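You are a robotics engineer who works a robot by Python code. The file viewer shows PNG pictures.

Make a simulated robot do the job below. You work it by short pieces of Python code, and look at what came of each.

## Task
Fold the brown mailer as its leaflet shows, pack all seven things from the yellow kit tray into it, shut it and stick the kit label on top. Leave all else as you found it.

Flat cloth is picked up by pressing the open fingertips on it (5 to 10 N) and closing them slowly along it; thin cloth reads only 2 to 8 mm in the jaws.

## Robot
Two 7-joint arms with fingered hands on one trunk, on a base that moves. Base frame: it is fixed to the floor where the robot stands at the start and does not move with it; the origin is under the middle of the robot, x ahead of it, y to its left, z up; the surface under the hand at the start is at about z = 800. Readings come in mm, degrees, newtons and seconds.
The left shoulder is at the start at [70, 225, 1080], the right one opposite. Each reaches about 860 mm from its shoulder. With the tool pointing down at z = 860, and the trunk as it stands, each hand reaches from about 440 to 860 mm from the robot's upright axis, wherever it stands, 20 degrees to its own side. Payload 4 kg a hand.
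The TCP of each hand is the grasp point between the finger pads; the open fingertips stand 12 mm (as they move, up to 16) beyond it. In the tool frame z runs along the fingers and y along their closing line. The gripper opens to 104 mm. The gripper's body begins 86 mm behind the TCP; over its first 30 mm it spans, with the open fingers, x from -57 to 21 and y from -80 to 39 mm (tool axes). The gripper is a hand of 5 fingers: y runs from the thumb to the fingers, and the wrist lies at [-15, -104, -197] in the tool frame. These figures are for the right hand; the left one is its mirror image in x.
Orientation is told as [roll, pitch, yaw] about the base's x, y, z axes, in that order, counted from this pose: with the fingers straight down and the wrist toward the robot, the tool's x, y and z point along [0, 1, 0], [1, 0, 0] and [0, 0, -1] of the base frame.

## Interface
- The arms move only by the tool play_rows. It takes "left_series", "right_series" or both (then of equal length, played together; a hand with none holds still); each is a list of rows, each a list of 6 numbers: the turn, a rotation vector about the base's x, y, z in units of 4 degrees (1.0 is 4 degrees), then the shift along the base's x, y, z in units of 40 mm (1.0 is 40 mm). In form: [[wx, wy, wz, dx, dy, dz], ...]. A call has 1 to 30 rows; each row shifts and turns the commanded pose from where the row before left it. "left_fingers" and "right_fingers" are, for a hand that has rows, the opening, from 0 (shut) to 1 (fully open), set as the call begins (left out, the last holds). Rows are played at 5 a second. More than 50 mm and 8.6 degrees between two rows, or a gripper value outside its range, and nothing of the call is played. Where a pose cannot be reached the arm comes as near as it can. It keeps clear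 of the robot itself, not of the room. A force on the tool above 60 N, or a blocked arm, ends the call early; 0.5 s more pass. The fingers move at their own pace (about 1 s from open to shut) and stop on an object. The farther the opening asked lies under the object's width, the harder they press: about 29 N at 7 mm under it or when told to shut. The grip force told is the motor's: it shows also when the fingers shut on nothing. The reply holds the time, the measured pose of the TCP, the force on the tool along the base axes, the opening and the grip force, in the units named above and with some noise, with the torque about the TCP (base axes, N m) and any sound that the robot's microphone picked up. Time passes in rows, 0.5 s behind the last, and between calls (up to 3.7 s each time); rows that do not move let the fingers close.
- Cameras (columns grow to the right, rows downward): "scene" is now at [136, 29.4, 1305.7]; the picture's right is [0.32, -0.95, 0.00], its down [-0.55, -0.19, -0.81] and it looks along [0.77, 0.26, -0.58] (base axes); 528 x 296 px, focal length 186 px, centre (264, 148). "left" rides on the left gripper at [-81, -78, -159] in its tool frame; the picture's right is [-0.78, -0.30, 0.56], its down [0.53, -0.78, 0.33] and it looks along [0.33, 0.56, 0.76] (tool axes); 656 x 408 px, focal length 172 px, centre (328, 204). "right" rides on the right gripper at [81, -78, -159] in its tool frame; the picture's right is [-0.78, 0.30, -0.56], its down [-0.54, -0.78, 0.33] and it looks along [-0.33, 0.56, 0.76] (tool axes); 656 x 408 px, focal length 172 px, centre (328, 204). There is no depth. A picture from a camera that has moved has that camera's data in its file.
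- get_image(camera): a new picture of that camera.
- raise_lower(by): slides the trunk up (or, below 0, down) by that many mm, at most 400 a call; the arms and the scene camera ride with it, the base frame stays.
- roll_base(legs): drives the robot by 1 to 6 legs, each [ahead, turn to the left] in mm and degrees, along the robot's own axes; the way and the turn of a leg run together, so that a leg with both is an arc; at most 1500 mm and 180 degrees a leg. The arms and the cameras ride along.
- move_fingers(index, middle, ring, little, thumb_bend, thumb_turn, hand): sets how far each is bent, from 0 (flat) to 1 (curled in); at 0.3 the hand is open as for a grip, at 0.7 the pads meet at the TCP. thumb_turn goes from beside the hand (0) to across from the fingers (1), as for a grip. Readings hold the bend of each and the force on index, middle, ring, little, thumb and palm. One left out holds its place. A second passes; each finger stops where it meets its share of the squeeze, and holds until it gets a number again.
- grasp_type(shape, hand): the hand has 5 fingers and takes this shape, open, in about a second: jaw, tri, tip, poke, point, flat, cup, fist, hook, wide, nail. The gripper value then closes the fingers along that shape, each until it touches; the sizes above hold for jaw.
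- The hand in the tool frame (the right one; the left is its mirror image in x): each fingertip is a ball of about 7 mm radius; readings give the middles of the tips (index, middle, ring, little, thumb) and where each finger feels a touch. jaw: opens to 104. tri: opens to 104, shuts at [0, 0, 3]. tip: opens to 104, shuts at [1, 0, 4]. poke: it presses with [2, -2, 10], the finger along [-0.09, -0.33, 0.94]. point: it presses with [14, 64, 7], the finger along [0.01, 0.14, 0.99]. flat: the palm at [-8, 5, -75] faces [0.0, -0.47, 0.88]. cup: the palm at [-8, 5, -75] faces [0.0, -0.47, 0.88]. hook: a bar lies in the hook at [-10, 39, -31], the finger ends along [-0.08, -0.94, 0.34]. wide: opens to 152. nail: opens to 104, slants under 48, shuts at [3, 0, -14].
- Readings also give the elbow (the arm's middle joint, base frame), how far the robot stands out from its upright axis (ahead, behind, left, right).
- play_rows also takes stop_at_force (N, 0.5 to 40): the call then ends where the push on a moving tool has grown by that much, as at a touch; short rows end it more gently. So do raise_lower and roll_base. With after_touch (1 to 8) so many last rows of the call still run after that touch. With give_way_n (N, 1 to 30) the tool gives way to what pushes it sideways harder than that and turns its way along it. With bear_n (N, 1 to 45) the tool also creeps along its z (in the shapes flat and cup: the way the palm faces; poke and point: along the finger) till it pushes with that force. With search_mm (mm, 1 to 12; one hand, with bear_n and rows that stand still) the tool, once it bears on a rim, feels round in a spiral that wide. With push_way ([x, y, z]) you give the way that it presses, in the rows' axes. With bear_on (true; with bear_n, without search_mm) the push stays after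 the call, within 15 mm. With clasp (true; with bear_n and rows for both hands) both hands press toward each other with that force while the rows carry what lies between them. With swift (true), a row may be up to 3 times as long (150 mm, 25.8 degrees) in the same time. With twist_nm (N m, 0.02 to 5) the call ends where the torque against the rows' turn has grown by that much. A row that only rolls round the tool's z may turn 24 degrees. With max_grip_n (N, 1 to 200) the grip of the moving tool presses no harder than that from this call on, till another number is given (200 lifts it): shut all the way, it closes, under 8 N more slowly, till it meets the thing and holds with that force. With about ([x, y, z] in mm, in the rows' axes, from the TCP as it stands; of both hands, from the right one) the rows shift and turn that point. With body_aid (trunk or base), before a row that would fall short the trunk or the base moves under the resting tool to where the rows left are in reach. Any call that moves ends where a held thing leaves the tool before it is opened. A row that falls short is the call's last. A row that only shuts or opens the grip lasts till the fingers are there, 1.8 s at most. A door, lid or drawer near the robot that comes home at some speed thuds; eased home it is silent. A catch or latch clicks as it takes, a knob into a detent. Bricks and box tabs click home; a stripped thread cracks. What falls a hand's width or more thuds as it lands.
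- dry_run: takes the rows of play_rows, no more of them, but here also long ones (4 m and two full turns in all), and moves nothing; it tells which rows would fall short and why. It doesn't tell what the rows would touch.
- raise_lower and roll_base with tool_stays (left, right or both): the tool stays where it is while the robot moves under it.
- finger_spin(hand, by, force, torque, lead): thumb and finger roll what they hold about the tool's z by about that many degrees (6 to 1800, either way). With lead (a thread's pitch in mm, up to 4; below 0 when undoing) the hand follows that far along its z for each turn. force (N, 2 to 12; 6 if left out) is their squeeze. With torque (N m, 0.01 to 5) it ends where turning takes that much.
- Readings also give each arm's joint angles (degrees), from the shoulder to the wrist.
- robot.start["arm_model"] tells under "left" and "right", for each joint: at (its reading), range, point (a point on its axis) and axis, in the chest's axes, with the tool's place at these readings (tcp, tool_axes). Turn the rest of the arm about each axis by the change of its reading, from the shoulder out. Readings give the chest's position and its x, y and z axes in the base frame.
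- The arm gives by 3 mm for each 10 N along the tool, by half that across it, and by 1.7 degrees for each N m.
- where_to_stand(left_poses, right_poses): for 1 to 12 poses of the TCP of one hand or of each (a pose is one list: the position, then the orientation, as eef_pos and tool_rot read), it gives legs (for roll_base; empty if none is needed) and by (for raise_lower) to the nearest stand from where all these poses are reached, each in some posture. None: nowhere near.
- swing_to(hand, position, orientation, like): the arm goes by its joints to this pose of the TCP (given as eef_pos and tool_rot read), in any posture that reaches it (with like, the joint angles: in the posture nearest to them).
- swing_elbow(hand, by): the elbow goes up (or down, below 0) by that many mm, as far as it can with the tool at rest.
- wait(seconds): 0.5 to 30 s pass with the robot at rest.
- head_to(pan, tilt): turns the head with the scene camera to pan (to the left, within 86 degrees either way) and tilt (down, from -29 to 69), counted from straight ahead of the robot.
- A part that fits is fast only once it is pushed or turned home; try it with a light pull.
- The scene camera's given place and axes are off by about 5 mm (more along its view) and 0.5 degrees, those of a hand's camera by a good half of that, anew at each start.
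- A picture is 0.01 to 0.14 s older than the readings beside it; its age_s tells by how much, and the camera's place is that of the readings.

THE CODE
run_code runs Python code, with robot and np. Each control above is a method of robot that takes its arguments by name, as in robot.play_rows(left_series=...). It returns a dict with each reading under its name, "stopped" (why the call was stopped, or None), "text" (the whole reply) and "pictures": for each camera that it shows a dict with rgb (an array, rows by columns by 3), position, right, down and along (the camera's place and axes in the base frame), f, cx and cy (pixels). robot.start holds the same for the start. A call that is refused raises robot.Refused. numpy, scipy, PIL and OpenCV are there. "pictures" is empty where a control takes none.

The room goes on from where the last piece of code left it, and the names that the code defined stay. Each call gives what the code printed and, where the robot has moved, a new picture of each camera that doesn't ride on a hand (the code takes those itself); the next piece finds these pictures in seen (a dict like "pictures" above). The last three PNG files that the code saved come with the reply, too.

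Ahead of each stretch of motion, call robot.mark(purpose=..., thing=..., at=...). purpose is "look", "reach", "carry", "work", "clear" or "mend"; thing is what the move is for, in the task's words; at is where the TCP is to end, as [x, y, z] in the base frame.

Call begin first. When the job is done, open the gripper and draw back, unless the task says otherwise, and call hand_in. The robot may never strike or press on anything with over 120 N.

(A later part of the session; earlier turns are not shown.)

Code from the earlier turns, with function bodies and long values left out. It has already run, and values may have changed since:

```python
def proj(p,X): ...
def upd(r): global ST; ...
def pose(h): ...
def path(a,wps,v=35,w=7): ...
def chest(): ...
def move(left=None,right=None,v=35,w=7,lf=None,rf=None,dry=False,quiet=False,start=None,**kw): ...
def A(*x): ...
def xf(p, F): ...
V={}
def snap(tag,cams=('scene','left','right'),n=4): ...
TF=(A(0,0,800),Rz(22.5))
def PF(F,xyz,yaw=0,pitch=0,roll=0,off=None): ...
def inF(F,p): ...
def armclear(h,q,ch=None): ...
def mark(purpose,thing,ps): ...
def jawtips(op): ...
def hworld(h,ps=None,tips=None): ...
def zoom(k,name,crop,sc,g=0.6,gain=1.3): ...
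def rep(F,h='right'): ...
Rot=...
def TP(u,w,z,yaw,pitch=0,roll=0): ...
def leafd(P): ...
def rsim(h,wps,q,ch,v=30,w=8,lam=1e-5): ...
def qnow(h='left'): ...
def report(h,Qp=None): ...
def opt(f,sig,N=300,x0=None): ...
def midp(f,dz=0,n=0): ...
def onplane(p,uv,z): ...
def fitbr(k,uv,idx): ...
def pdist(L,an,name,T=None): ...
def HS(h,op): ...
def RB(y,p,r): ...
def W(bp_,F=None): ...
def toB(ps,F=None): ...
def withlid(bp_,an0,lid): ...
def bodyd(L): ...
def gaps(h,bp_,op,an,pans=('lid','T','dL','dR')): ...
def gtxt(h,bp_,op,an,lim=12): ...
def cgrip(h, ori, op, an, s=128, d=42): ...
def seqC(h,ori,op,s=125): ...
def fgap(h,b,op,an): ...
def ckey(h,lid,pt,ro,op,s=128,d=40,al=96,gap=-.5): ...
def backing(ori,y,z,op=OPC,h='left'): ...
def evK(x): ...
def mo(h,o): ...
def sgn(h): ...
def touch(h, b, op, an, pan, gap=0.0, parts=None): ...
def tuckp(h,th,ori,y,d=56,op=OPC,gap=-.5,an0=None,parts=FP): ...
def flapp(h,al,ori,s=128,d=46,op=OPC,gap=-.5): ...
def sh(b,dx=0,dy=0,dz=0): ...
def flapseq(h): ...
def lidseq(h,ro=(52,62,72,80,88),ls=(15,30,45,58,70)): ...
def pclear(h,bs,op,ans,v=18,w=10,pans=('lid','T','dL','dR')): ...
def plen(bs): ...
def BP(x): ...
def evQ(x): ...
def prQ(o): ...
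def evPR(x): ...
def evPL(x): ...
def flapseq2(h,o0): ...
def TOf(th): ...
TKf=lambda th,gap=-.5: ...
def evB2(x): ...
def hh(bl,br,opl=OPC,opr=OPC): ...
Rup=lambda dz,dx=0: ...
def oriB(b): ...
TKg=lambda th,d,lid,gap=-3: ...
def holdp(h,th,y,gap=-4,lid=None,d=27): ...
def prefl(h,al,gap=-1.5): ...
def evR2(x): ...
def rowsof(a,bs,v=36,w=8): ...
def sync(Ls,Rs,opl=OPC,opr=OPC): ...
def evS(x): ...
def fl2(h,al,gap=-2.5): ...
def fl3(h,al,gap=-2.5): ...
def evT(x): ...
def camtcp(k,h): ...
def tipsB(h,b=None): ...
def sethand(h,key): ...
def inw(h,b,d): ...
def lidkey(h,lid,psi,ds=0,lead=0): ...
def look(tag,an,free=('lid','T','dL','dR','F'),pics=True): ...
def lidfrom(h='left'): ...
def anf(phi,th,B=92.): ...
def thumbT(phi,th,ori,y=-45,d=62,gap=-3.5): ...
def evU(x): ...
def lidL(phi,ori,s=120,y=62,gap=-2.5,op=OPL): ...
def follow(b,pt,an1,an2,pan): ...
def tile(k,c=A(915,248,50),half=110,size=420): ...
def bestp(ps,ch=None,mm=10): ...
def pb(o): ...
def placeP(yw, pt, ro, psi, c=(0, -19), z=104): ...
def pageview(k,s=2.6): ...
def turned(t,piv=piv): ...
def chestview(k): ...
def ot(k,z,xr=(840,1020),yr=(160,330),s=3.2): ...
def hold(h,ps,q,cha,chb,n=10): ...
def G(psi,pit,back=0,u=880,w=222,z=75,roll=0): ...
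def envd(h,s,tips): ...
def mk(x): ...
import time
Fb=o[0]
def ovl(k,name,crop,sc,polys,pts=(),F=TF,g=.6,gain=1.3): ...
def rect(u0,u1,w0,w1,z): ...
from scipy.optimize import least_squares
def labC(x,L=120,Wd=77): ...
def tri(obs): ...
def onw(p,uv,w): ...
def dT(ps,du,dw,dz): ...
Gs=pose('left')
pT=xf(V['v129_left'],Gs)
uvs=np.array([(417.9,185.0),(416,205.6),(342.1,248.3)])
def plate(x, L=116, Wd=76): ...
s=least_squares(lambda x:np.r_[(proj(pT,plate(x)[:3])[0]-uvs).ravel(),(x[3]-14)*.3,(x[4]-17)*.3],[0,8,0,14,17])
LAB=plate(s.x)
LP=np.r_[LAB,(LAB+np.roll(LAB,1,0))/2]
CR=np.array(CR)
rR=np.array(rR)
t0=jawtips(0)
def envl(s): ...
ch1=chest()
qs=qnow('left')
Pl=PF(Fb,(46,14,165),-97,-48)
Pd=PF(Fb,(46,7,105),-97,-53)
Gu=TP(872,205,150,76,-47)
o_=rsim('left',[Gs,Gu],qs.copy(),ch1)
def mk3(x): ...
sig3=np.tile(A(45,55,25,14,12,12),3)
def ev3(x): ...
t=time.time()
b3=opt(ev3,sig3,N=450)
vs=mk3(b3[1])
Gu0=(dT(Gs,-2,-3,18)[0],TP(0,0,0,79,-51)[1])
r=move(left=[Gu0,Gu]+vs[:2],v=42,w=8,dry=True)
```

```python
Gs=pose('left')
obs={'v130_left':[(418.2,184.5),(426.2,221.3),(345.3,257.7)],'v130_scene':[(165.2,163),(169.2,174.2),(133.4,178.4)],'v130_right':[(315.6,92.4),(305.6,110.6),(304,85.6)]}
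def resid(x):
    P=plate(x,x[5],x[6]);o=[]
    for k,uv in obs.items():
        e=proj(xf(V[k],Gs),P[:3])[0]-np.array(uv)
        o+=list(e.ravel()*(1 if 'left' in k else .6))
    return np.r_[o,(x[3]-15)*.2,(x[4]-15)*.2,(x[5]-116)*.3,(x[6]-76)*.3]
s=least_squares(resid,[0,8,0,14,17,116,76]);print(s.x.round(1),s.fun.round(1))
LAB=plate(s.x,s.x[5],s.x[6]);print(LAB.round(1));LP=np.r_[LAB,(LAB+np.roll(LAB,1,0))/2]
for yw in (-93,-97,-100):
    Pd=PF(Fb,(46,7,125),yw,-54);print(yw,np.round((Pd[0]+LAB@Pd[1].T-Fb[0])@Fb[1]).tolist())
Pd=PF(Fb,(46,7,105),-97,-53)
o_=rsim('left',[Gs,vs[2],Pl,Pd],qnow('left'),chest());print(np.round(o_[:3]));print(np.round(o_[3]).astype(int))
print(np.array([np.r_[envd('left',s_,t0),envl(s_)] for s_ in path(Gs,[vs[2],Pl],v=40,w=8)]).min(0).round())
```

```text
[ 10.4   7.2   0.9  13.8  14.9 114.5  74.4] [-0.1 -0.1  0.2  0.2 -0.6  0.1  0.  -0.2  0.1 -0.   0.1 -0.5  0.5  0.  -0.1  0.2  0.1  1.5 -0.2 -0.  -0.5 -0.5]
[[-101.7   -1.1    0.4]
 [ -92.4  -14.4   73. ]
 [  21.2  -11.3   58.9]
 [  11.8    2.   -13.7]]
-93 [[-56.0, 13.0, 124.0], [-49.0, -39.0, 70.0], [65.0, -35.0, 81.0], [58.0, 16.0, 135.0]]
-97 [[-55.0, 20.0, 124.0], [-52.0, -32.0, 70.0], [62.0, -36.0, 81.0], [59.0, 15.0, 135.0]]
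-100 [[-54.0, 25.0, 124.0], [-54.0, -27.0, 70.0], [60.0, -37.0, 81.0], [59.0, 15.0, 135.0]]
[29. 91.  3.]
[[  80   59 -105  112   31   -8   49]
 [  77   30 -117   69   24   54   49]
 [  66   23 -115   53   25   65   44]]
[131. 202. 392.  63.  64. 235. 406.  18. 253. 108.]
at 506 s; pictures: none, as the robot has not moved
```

```python
tL=np.array(ST['left_fingertips'])
def low(h,b,tips):
    n,C,r=hworld(h,W(b),tips);C=(np.array(C)-Fb[0])@Fb[1];r=np.array(r);m=(np.abs(C[:,1])<127+r*.7)&(np.abs(C[:,0])<90+r*.7)
    g=np.where(m,C[:,2]-r-86,999);o=np.argsort(g)[:4];return [(n[i],round(g[i],1),C[i].round().astype(int).tolist()) for i in o]
for pit in (-48,-52,-56,-60):
    print(pit,low('left',BP((43,2,107,-95,pit,0)),tL))
def Rpress(x,y,z,yaw,pit,roll,op=.8,i=1):
    R=RB(yaw,pit,roll);return (A(x,y,z)-R@A(*jawtips(op)[i]) ,R) if False else (A(x,y,z)-R@np.array(ST['right_fingertips'][i]),R)
for yaw,pit in ((70,8),(80,8),(60,8),(70,14)):
    b=Rpress(-32,-25,93,yaw,pit,0)
    o_=rsim('right',[pose('right'),W(sh(b,0,0,40)),W(b)],qnow('right'),chest())
    print(yaw,pit,b[0].round(),np.round(o_[:3]),o_[3][-1].round(),tipsB('right',b).round().tolist(),hh(BP((43,2,107,-95,-52,0)),b,0.05,.8))
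```

```text
-48 [('th', np.float64(7.1), [43, 5, 101]), ('th', np.float64(8.7), [43, 13, 103]), ('th', np.float64(10.3), [44, 21, 105]), ('th', np.float64(12.0), [45, 28, 107])]
-52 [('th', np.float64(6.9), [43, 4, 100]), ('th', np.float64(8.0), [43, 12, 102]), ('th', np.float64(9.1), [44, 20, 103]), ('th', np.float64(10.1), [45, 28, 105])]
-56 [('th', np.float64(6.8), [43, 4, 100]), ('th', np.float64(7.3), [43, 12, 101]), ('thP', np.float64(7.7), [46, 52, 106]), ('th', np.float64(7.8), [44, 20, 102])]
-60 [('thP', np.float64(4.2), [46, 52, 102]), ('th', np.float64(6.2), [46, 52, 102]), ('th', np.float64(6.3), [46, 44, 102]), ('th', np.float64(6.4), [45, 36, 102])]
70 8 [-59. -65. 104.] [ 34. 298.  74.] [ 38.  35. -52. 107.  62. -76. -23.] [[-48.0, -18.0, 93.0], [-32.0, -25.0, 93.0], [-16.0, -29.0, 97.0], [-1.0, -31.0, 112.0], [-76.0, -112.0, 108.0]] (26, np.str_('idx'), np.str_('litP'))
80 8 [-51. -69. 104.] [ 33. 303.  76.] [ 40.  33. -52. 103.  68. -78. -36.] [[-49.0, -21.0, 93.0], [-32.0, -25.0, 93.0], [-16.0, -27.0, 97.0], [0.0, -25.0, 112.0], [-60.0, -118.0, 108.0]] (22, np.str_('idx'), np.str_('litP'))
60 8 [-65. -60. 104.] [ 35. 274.  73.] [ 36.  35. -52. 112.  55. -75. -10.] [[-47.0, -15.0, 93.0], [-32.0, -25.0, 93.0], [-17.0, -32.0, 97.0], [-2.0, -36.0, 112.0], [-90.0, -103.0, 108.0]] (30, np.str_('idx'), np.str_('litP'))
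70 14 [-58. -64. 109.] [ 29. 284.  75.] [ 42.  32. -55. 106.  60. -82. -19.] [[-48.0, -18.0, 93.0], [-32.0, -25.0, 93.0], [-16.0, -29.0, 97.0], [0.0, -29.0, 111.0], [-75.0, -110.0, 118.0]] (21, np.str_('idx'), np.str_('litP'))
at 506 s; pictures: none, as the robot has not moved
```

```python
Pl=PF(Fb,(43,-5,160),-95,-51);Pd=PF(Fb,(43,2,108),-95,-52)
o_=rsim('left',[pose('left'),vs[2],Pl,Pd],qnow('left'),chest());print(np.round(o_[:3]));print(np.round(o_[3]).astype(int))
print(np.array([np.r_[envd('left',s_,t0),envl(s_)] for s_ in path(pose('left'),[vs[2],Pl],v=40,w=7)]).min(0).round())
r=move(left=[vs[2],Pl],v=36,w=6.5,dry=True)
```

```text
[29. 92.  2.]
[[  80   59 -105  112   31   -8   49]
 [  72   29 -112   69   23   52   48]
 [  66   25 -111   58   23   59   45]]
[131. 201. 388.  57.  63. 233. 402.  16. 253.  95.]
18 every row is in reach
left fingertips at the last pose, as now bent (base frame): [[777.0, -329.0, 960.0], [792.0, -333.0, 961.0], [809.0, -332.0, 959.0], [827.0, -327.0, 968.0], [783.0, -322.0, 953.0]]
at 506 s; pictures: scene
```

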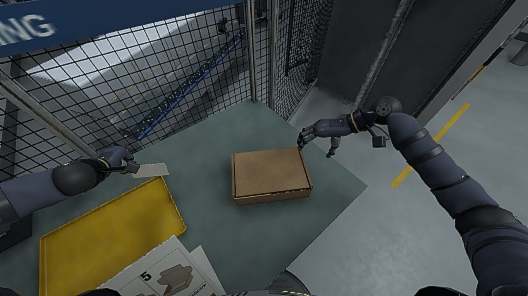

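```python
mark('carry','kit label',Pd)
move(left=[vs[2],Pl],v=36,w=6.5)
report('left',o_[3][1]);rep(Fb,'left');print(ST['left_touch'])
snap('v131')
Gs=pose('left');LB=(Gs[0]+LAB@Gs[1].T-Fb[0])@Fb[1];print(LB.round())
pl_=[(np.r_[LB,LB[:1]],(255,0,0)),(rect(-57,57,-56,18,86),(0,255,255))]
ovl('v131_left','b.png',(280,140,500,320),5,pl_,F=Fb)
ovl('v131_scene','a.png',(200,120,340,230),8,pl_,F=Fb)
ovl('v131_right','c.png',(210,90,400,280),6,pl_,F=Fb)
```

```text
t 510.1 stopped: None
left pos [783.6, -325.6, 959.8] rot [-0.6, -51.0, -103.0] F [-0.6, -0.2, 0.6] T [-0.01, -0.02, -0.04] open 0.2 grip 12.0 ff [6.0, 3.2, 0.1, 0.1, 9.3, 0.1] elb [698.2, 102.0, 1161.5]
  >> left_touch: [[-5.8, -1.7, 3.1], [11.1, -1.0, 1.6], -, -, [-0.8, -2.3, 3.4]]
  >> left joints allow a turn about the tool's z of: [250.0, -230.0]
  q [  69   31 -105   69   16   51   52] elb [ 684 -173  362] leaf 108 pred [  72   29 -112   69   23   52   48] tcp [ 599.4 -600.7  159.8] [-125.5  -51.    -0.6]
   tips [[35.9, -9.0, 159.7], [54.2, -9.9, 161.3], [70.0, -7.3, 158.8], [43.6, -2.1, 153.3]] ff [6.0, 3.2, 0.1, 0.1, 9.3, 0.1] F [-0.6 -0.3  0.6] op 0.2 grip 12.0 []
[[-5.8, -1.7, 3.1], [11.1, -1.0, 1.6], None, None, [-0.8, -2.3, 3.4]]
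[[-58.   4. 159.]
 [-53. -44. 103.]
 [ 61. -45. 114.]
 [ 56.   4. 170.]]
at 510 s; pictures: scene, b.png, a.png, c.png
```

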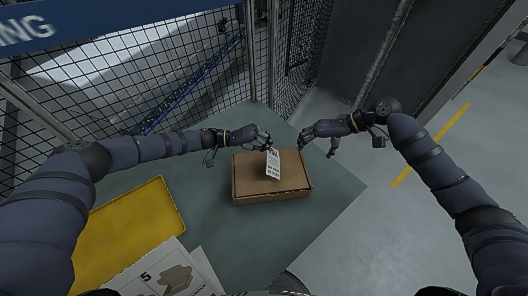

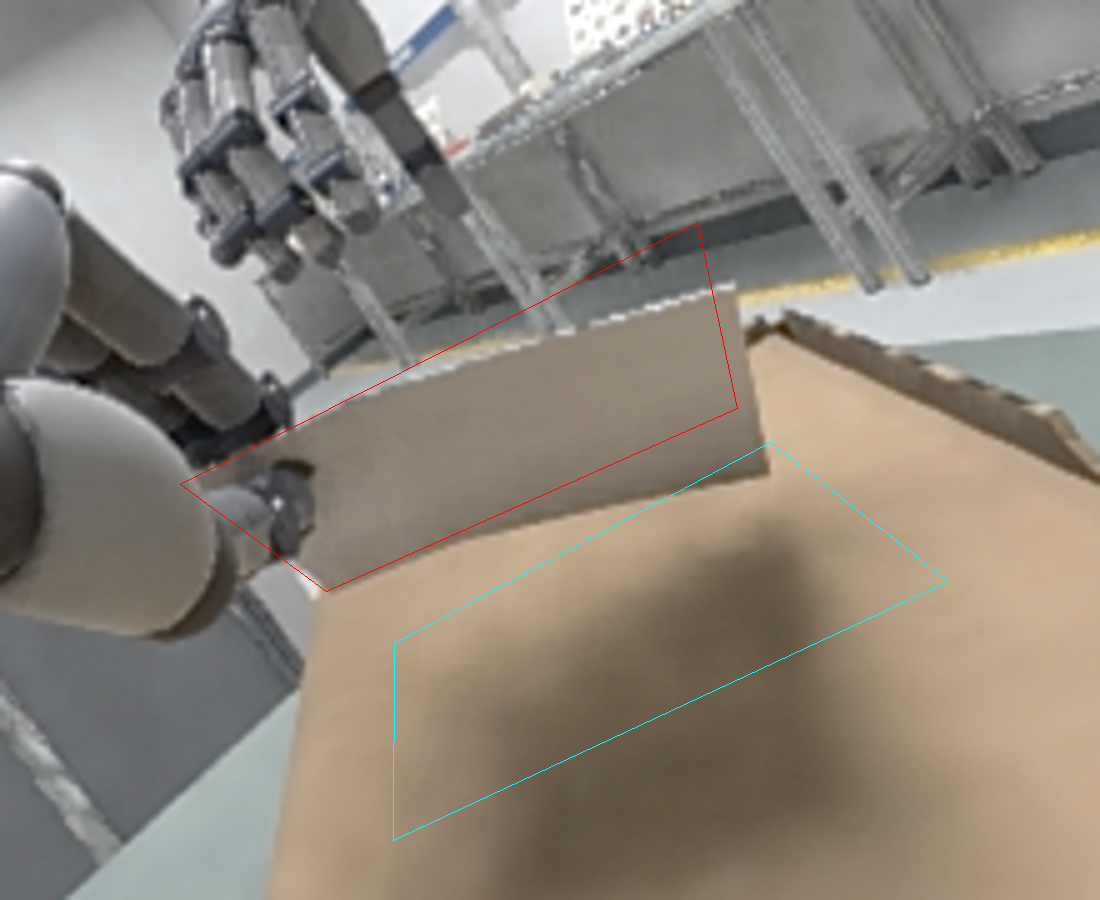

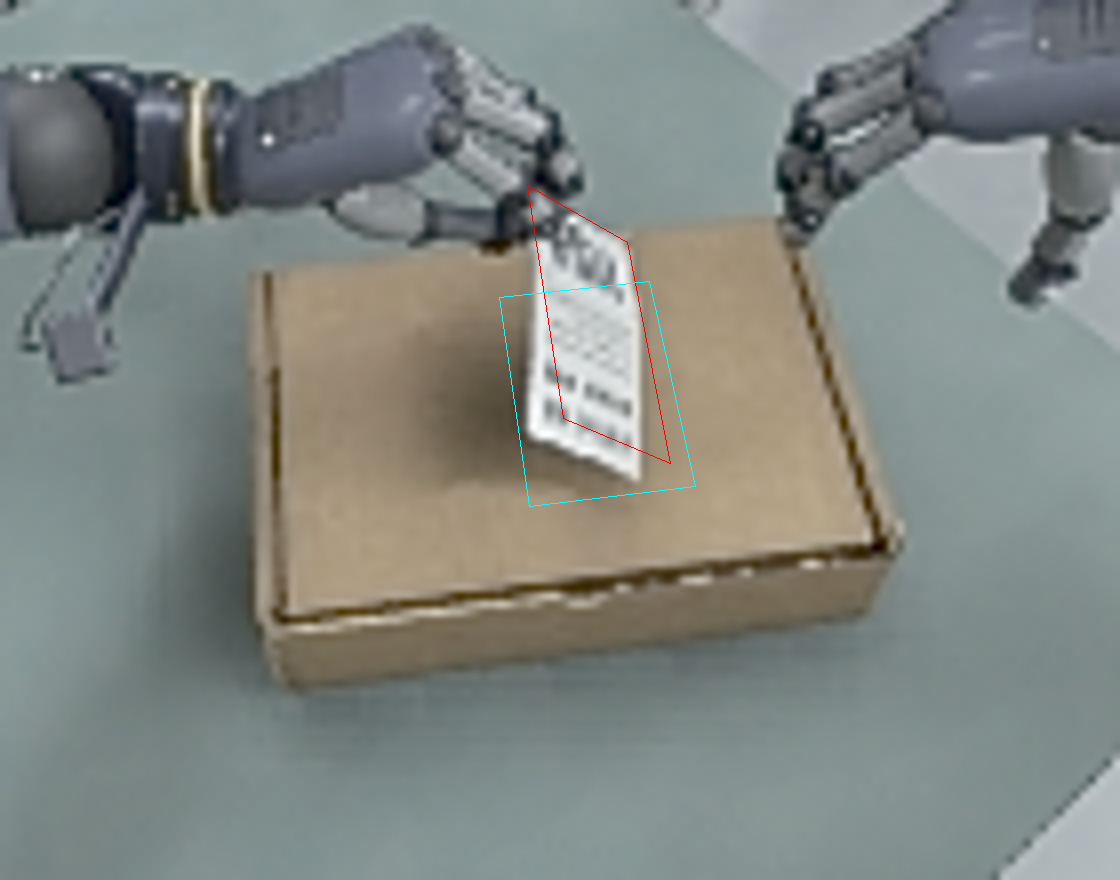

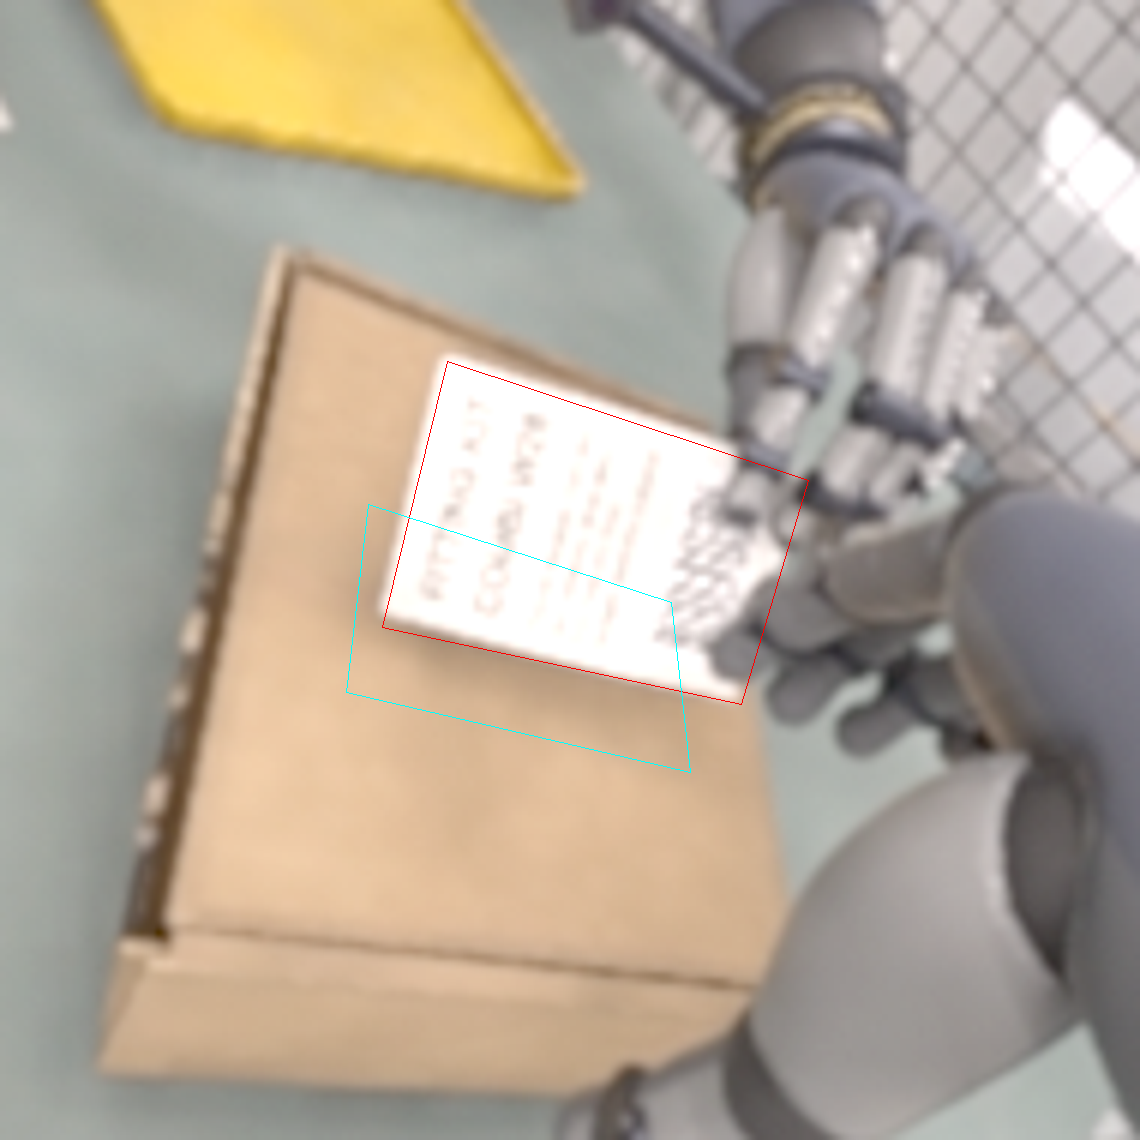

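```python
def LBp(x,y,z,yaw=-95,pit=-51.5,roll=0): return PF(Fb,(x,y,z),yaw,pit,roll)
mark('carry','kit label',LBp(43,7,109))
move(left=[LBp(43,-21,159),LBp(43,-22,151),LBp(43,-9,131)],v=6,w=2,stop_at_force=6)
rep(Fb,'left');print(ST['left_touch'],inF(Fb,pose('left')[0]))
def lpics(tag):
    snap(tag)
    pl_=[(rect(-57,57,-51,23,86),(0,255,255))]
    ovl(tag+'_left','b.png',(280,140,500,320),5,pl_,F=Fb)
    ovl(tag+'_scene','a.png',(200,120,340,230),8,pl_,F=Fb)
    ovl(tag+'_right','c.png',(210,90,400,280),6,pl_,F=Fb,g=.8,gain=1.05)
lpics('v132')
```

```text
t 512.6 stopped: None
left pos [781.7, -329.4, 931.2] rot [0.0, -51.5, -103.6] F [-1.0, -0.3, -0.4] T [0.0, 0.01, -0.01] open 0.2 grip 12.1 ff [5.8, 2.8, 0.0, 0.0, 9.0, 0.0] elb [693.8, 87.6, 1140.7]
  >> left_touch: [[-6.6, -2.0, 3.1], [10.8, -0.7, 3.5], -, -, [-1.1, -2.6, 3.0]]
  >> left joints allow a turn about the tool's z of: [250.0, -240.0]
   tips [[34.4, -12.2, 130.8], [51.9, -15.2, 132.1], [68.7, -11.4, 130.4], [42.3, -6.2, 124.7]] ff [5.8, 2.8, 0.0, 0.0, 9.0, 0.0] F [-0.9 -0.4 -0.4] op 0.2 grip 12.1 []
[[-6.6, -2.0, 3.1], [10.8, -0.7, 3.5], None, None, [-1.1, -2.6, 3.0]] [ 41.79  -8.53 131.2 ]
at 513 s; pictures: scene, b.png, a.png, c.png
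```

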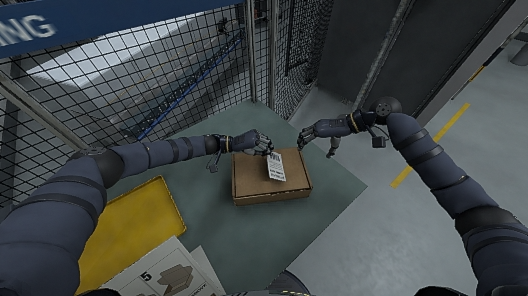

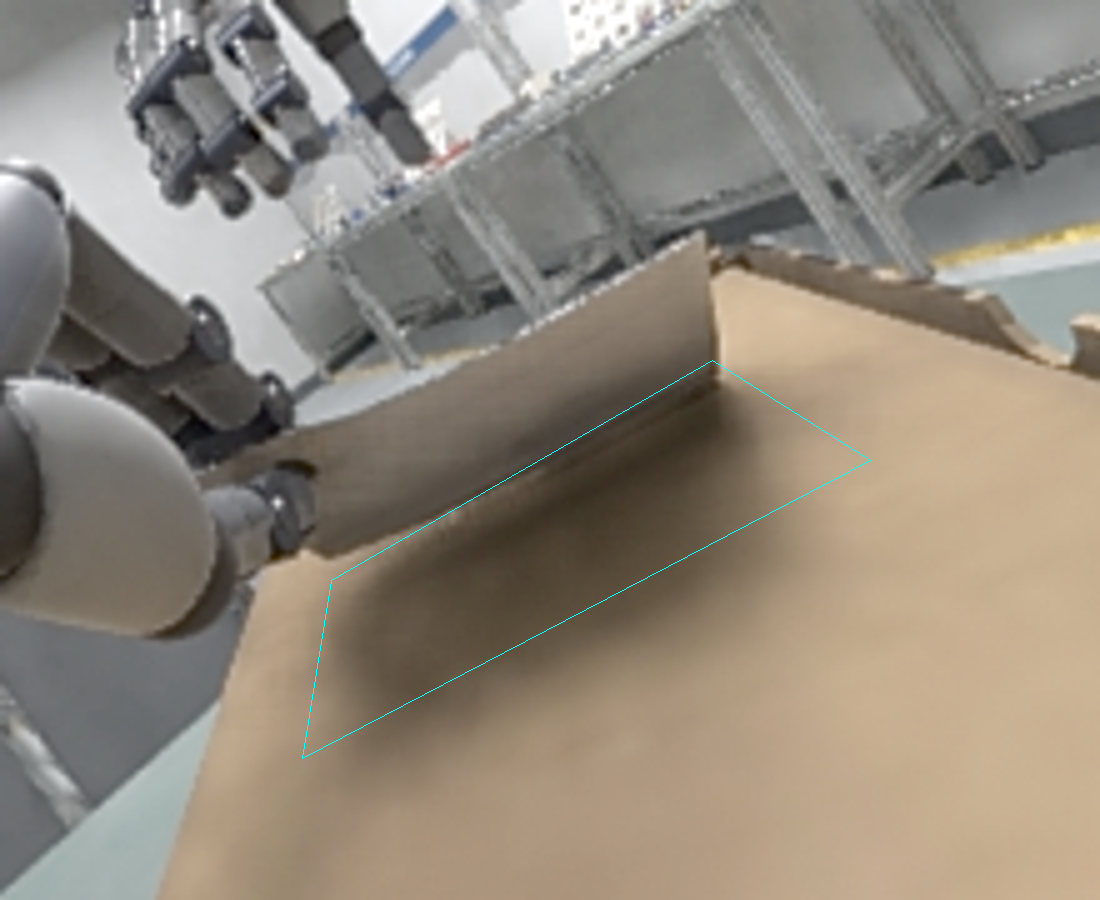

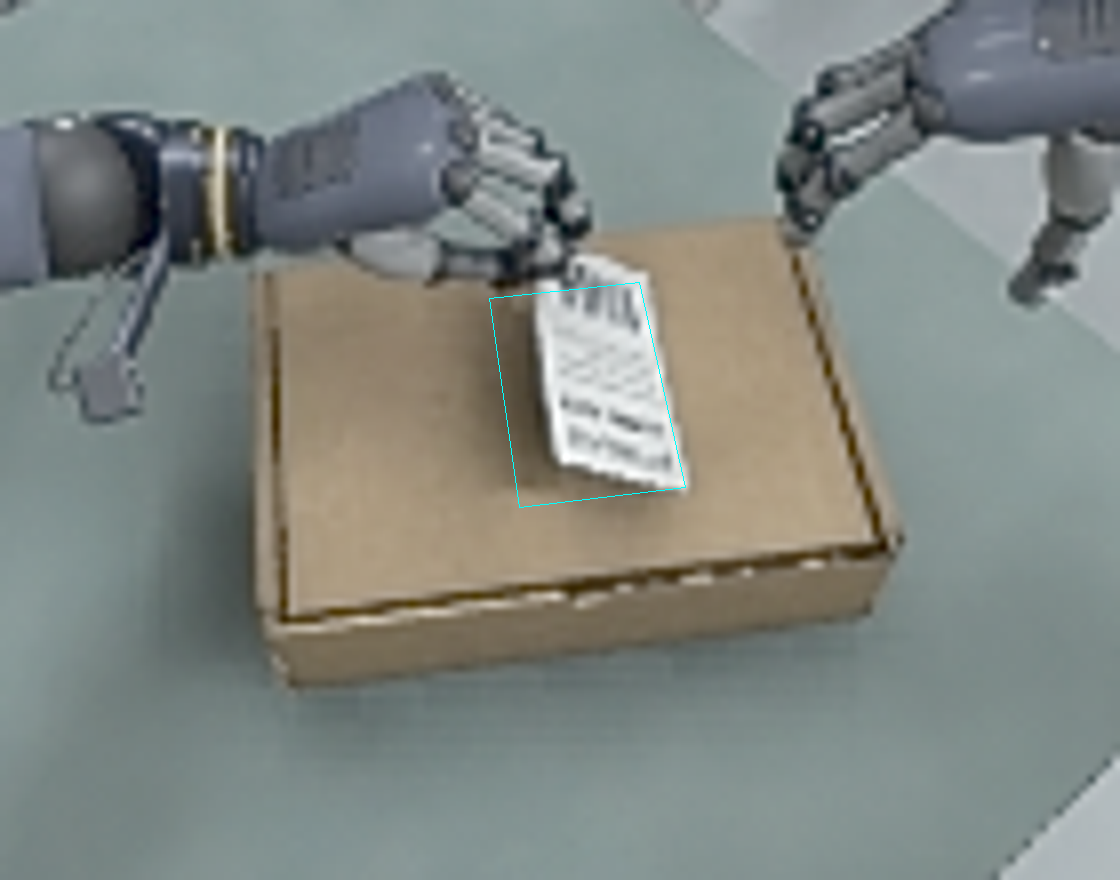

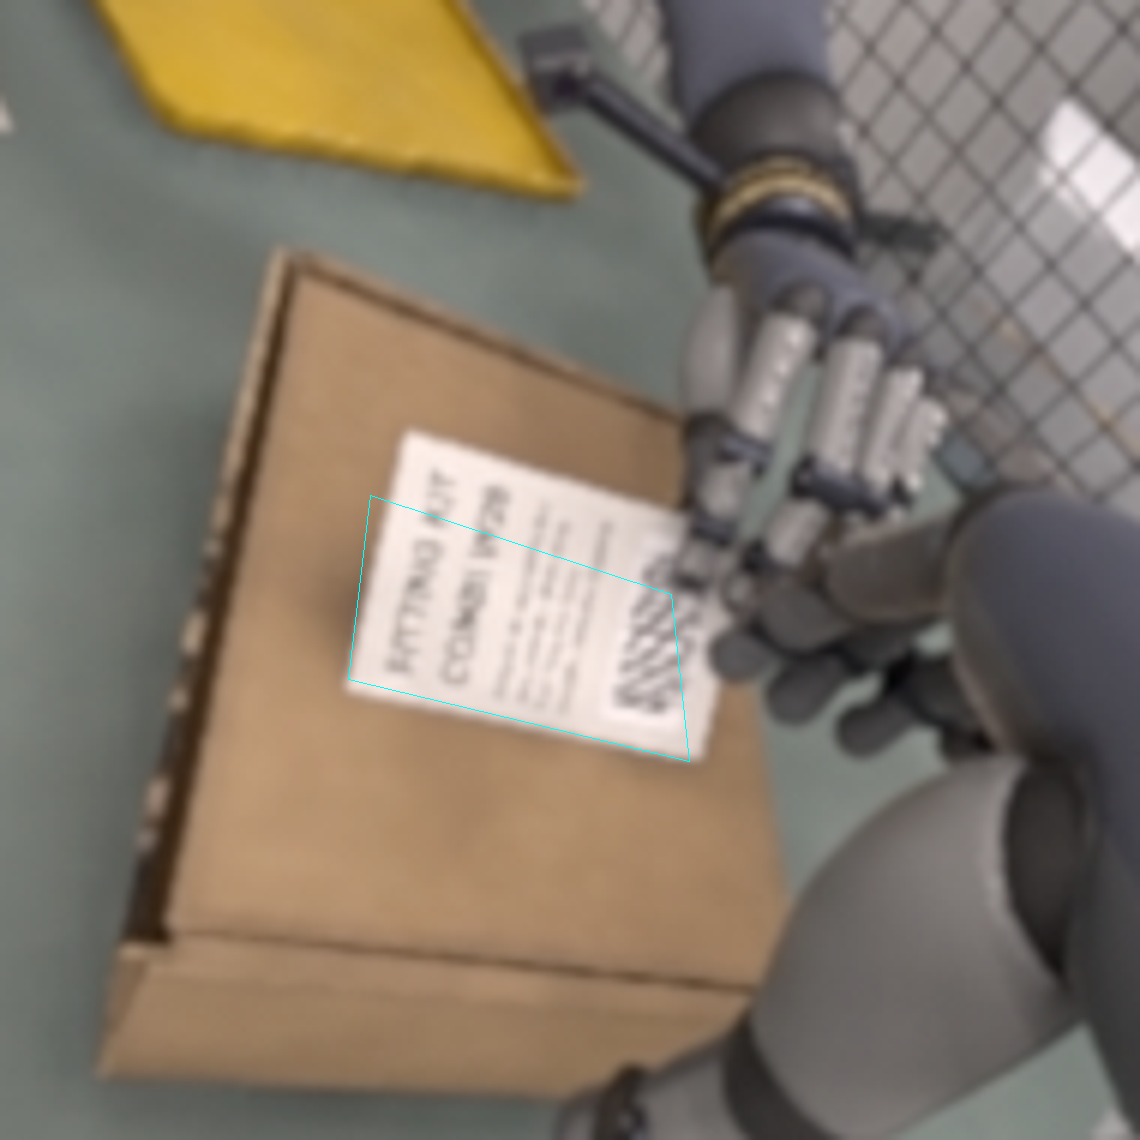

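```python
mark('carry','kit label',LBp(43,6,106))
move(left=[LBp(43,-3,123),LBp(43,2,115),LBp(43,6,106)],v=4,w=2,stop_at_force=6)
rep(Fb,'left');print(ST['left_touch'],inF(Fb,pose('left')[0]))
lpics('v133')
```

```text
t 514.8 stopped: None
left pos [787.0, -315.3, 905.9] rot [0.0, -51.5, -103.6] F [-0.1, 0.5, -0.1] T [0.01, 0.01, 0.01] open 0.2 grip 12.0 ff [6.0, 3.3, 0.0, 0.0, 9.0, 0.0] elb [684.3, 83.4, 1126.6]
  >> left_touch: [[-7.2, -1.9, 2.5], [11.0, -1.2, 2.7], -, -, [-1.0, -2.2, 3.4]]
  >> left joints allow a turn about the tool's z of: [240.0, -250.0]
   tips [[37.6, 2.5, 105.5], [55.1, -0.5, 106.8], [71.9, 3.4, 105.1], [45.2, 8.8, 98.6]] ff [6.0, 3.3, 0.0, 0.0, 9.0, 0.0] F [-0.2  0.5 -0.1] op 0.2 grip 12.0 []
[[-7.2, -1.9, 2.5], [11.0, -1.2, 2.7], None, None, [-1.0, -2.2, 3.4]] [ 44.9    6.21 105.9 ]
at 515 s; pictures: scene, b.png, a.png, c.png
```

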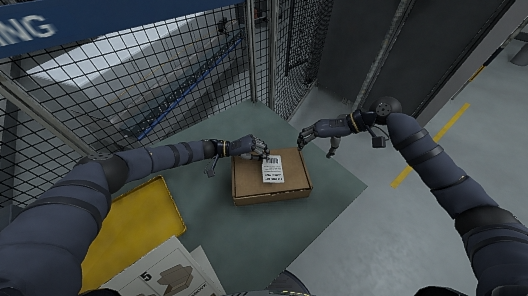

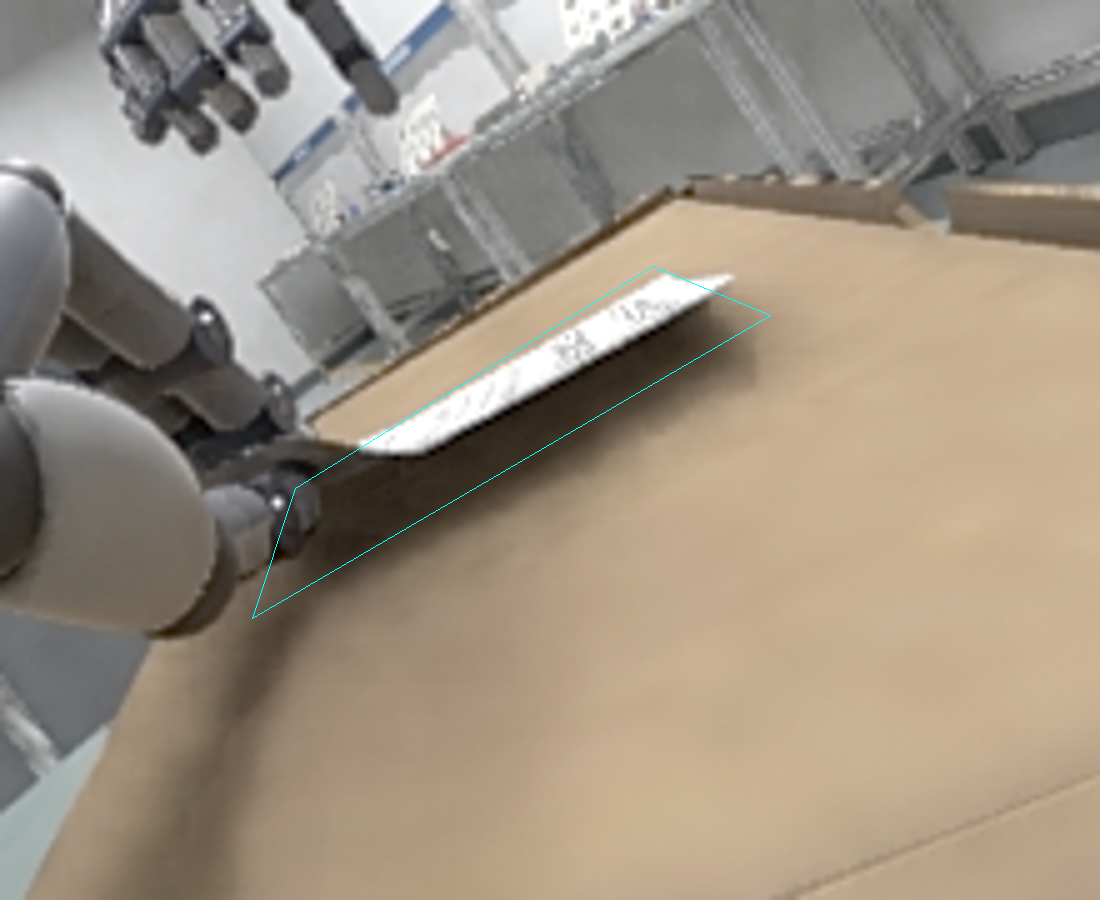

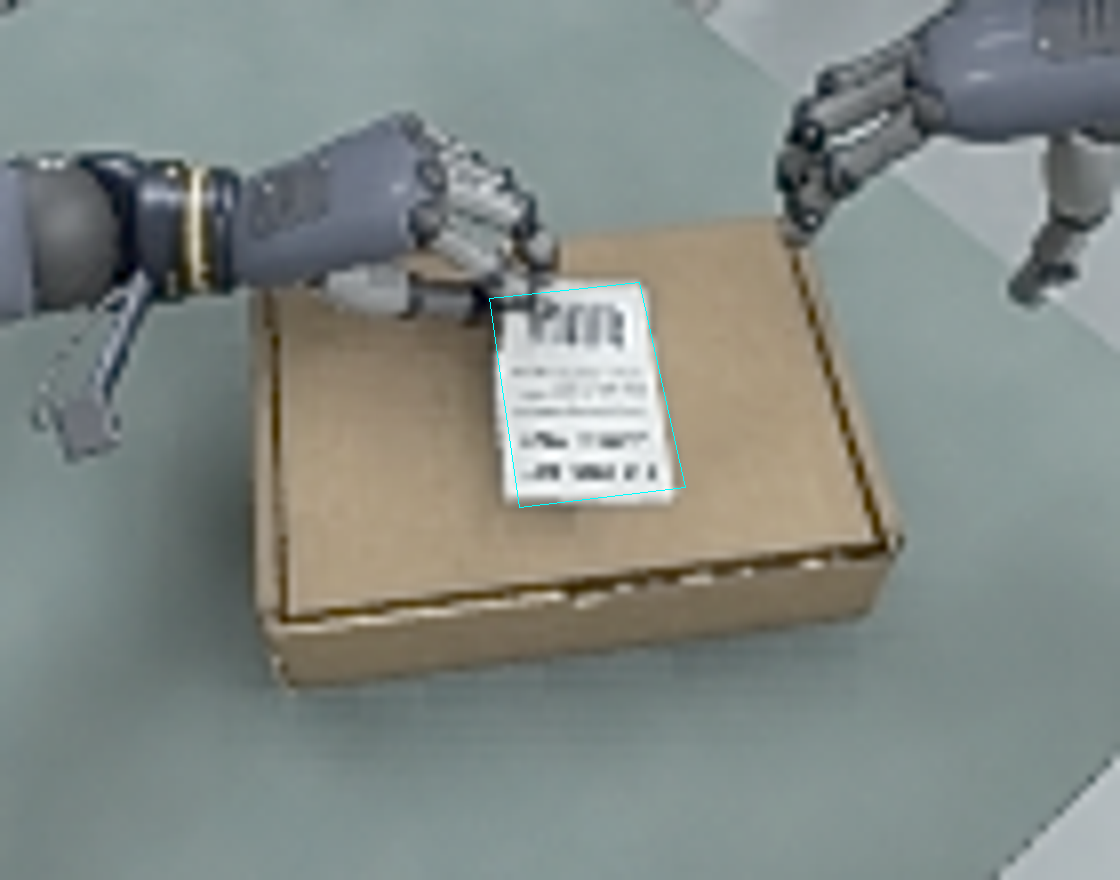

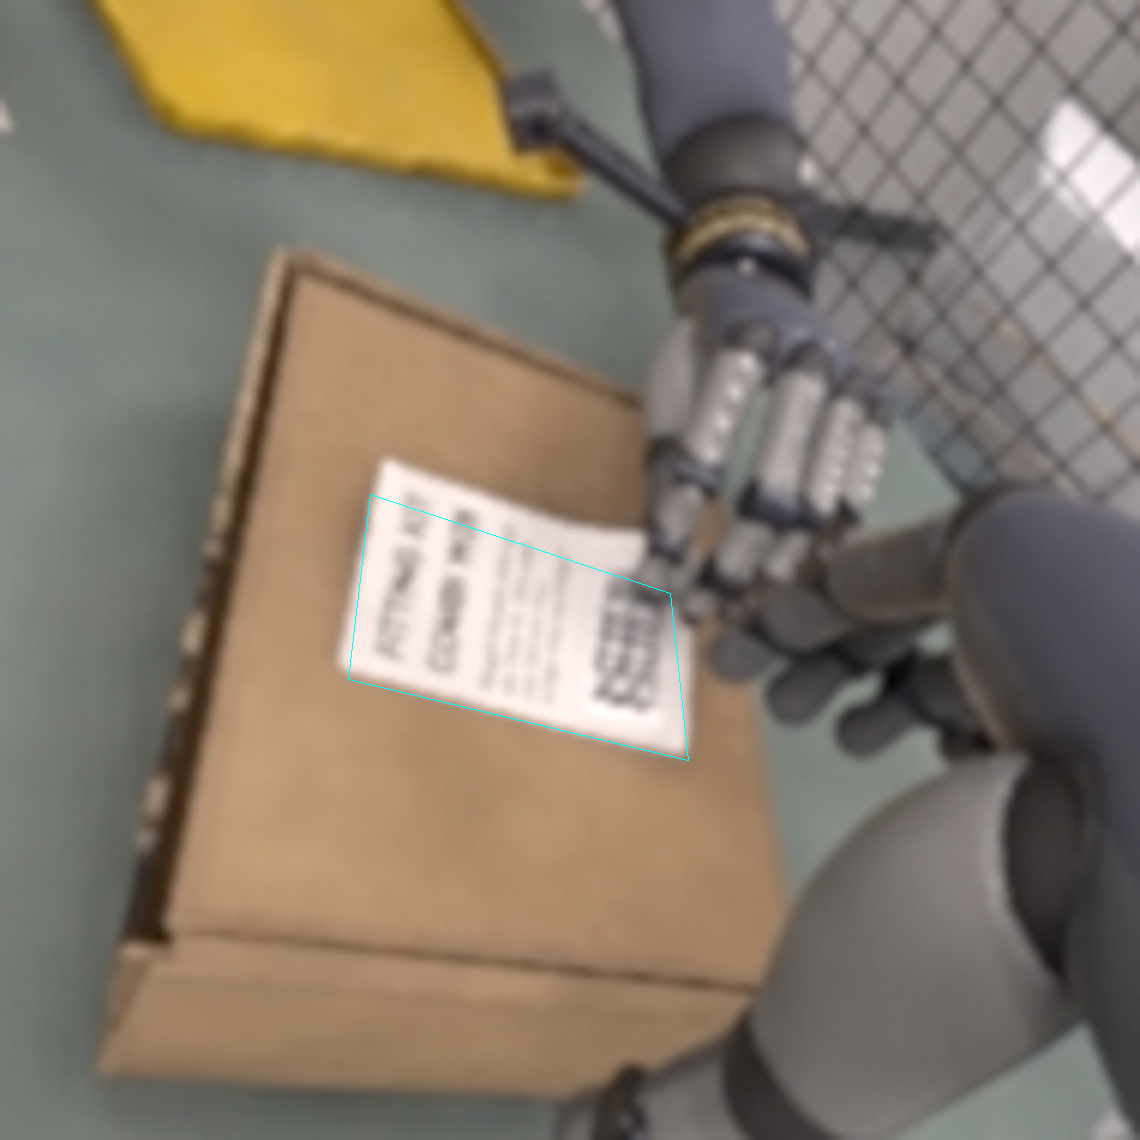

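```python
bR=Rpress(-30,-10,86,72,7,3)
print(tipsB('right',bR).round().tolist(),hh(toB(pose('left')),bR,0.05,.8))
a1=sh(bR,0,-12,45);a2=sh(bR,0,0,24)
o_=rsim('right',[pose('right'),W(a1),W(a2),W(bR)],qnow('right'),chest());print(np.round(o_[:3]),o_[3][-1].round())
print([hh(toB(pose('left')),toB(s_),0.05,.8)[0] for s_ in path(pose('right'),[W(a1),W(a2),W(bR)],v=25)])
mark('work','kit label',W(bR))
move(right=[W(a1),W(a2)],v=25)
move(right=[W(bR)],v=3,stop_at_force=5)
rep(Fb,'right');rep(Fb,'left')
lpics('v134')
```

```text
[[-47.0, -4.0, 87.0], [-30.0, -10.0, 86.0], [-14.0, -14.0, 89.0], [2.0, -16.0, 103.0], [-71.0, -99.0, 100.0]] (17, np.str_('idx'), np.str_('litP'))
[ 34. 296.  75.] [ 38.  32. -52. 103.  65. -76. -26.]
[93, 76, 61, 48, 35, 20, 17]
t 516.6 stopped: None
right pos [680.4, -358.7, 919.9] rot [2.8, 7.0, 63.7] F [0.2, 0.0, -0.3] T [-0.03, -0.02, 0.03] open 83.2 grip 0.1 ff [0.0, 0.0, 0.1, 0.0, 0.1, 0.0] elb [416.9, -612.2, 1061.0]
  >> left_touch: [[-7.2, -2.7, 2.7], [11.5, -1.3, 2.9], -, -, [-0.8, -1.9, 3.3]]
  >> right joints allow a turn about the tool's z of: [100.0, -160.0]
t 519.2 stopped: stopped in row 8 (right hand): the force on the tool changed by as much as was asked; the commanded pose now lies on the row's line, as far along as the tool got
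right pos [679.3, -356.7, 902.9] rot [2.9, 6.5, 63.4] F [-1.2, -0.3, 3.9] T [0.15, -0.12, 0.0] open 83.6 grip 0.2 ff [0.1, 4.4, 0.0, 0.0, 0.0, 0.0] elb [408.9, -613.4, 1054.0]
  >> left_touch: [[-4.4, -2.1, 3.2], [11.4, -1.4, 2.2], -, -, [0.2, -2.0, 2.9]]
  >> right_touch: [-, [-16.2, 48.7, 11.9], -, -, -]
  >> right joints allow a turn about the tool's z of: [120.0, -160.0]
  >> stopped in row 8 (right hand): the force on the tool changed by as much as was asked; the commanded pose now lies on the row's line, as far along as the tool got
   tips [[-46.9, -3.2, 93.5], [-30.3, -9.6, 92.4], [-14.3, -13.6, 95.9], [-70.8, -98.6, 105.6]] ff [0.1, 4.4, 0.0, 0.0, 0.0, 0.0] F [-1.1 -0.5  3.9] op 83.6 grip 0.2 ["stopped in row 8 (right hand): the force on the tool changed by as much as was asked; the commanded pose now lies on the row's line, as far along as the tool got"]
   tips [[39.6, 1.9, 105.4], [55.5, 1.9, 106.9], [71.7, 3.5, 105.5], [45.5, 10.3, 99.1]] ff [6.1, 2.5, 0.1, 0.1, 9.2, 0.0] F [-0.2 -0.3 -0.2] op 0.2 grip 11.5 ["stopped in row 8 (right hand): the force on the tool changed by as much as was asked; the commanded pose now lies on the row's line, as far along as the tool got"]
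at 519 s; pictures: scene, b.png, a.png, c.png
```

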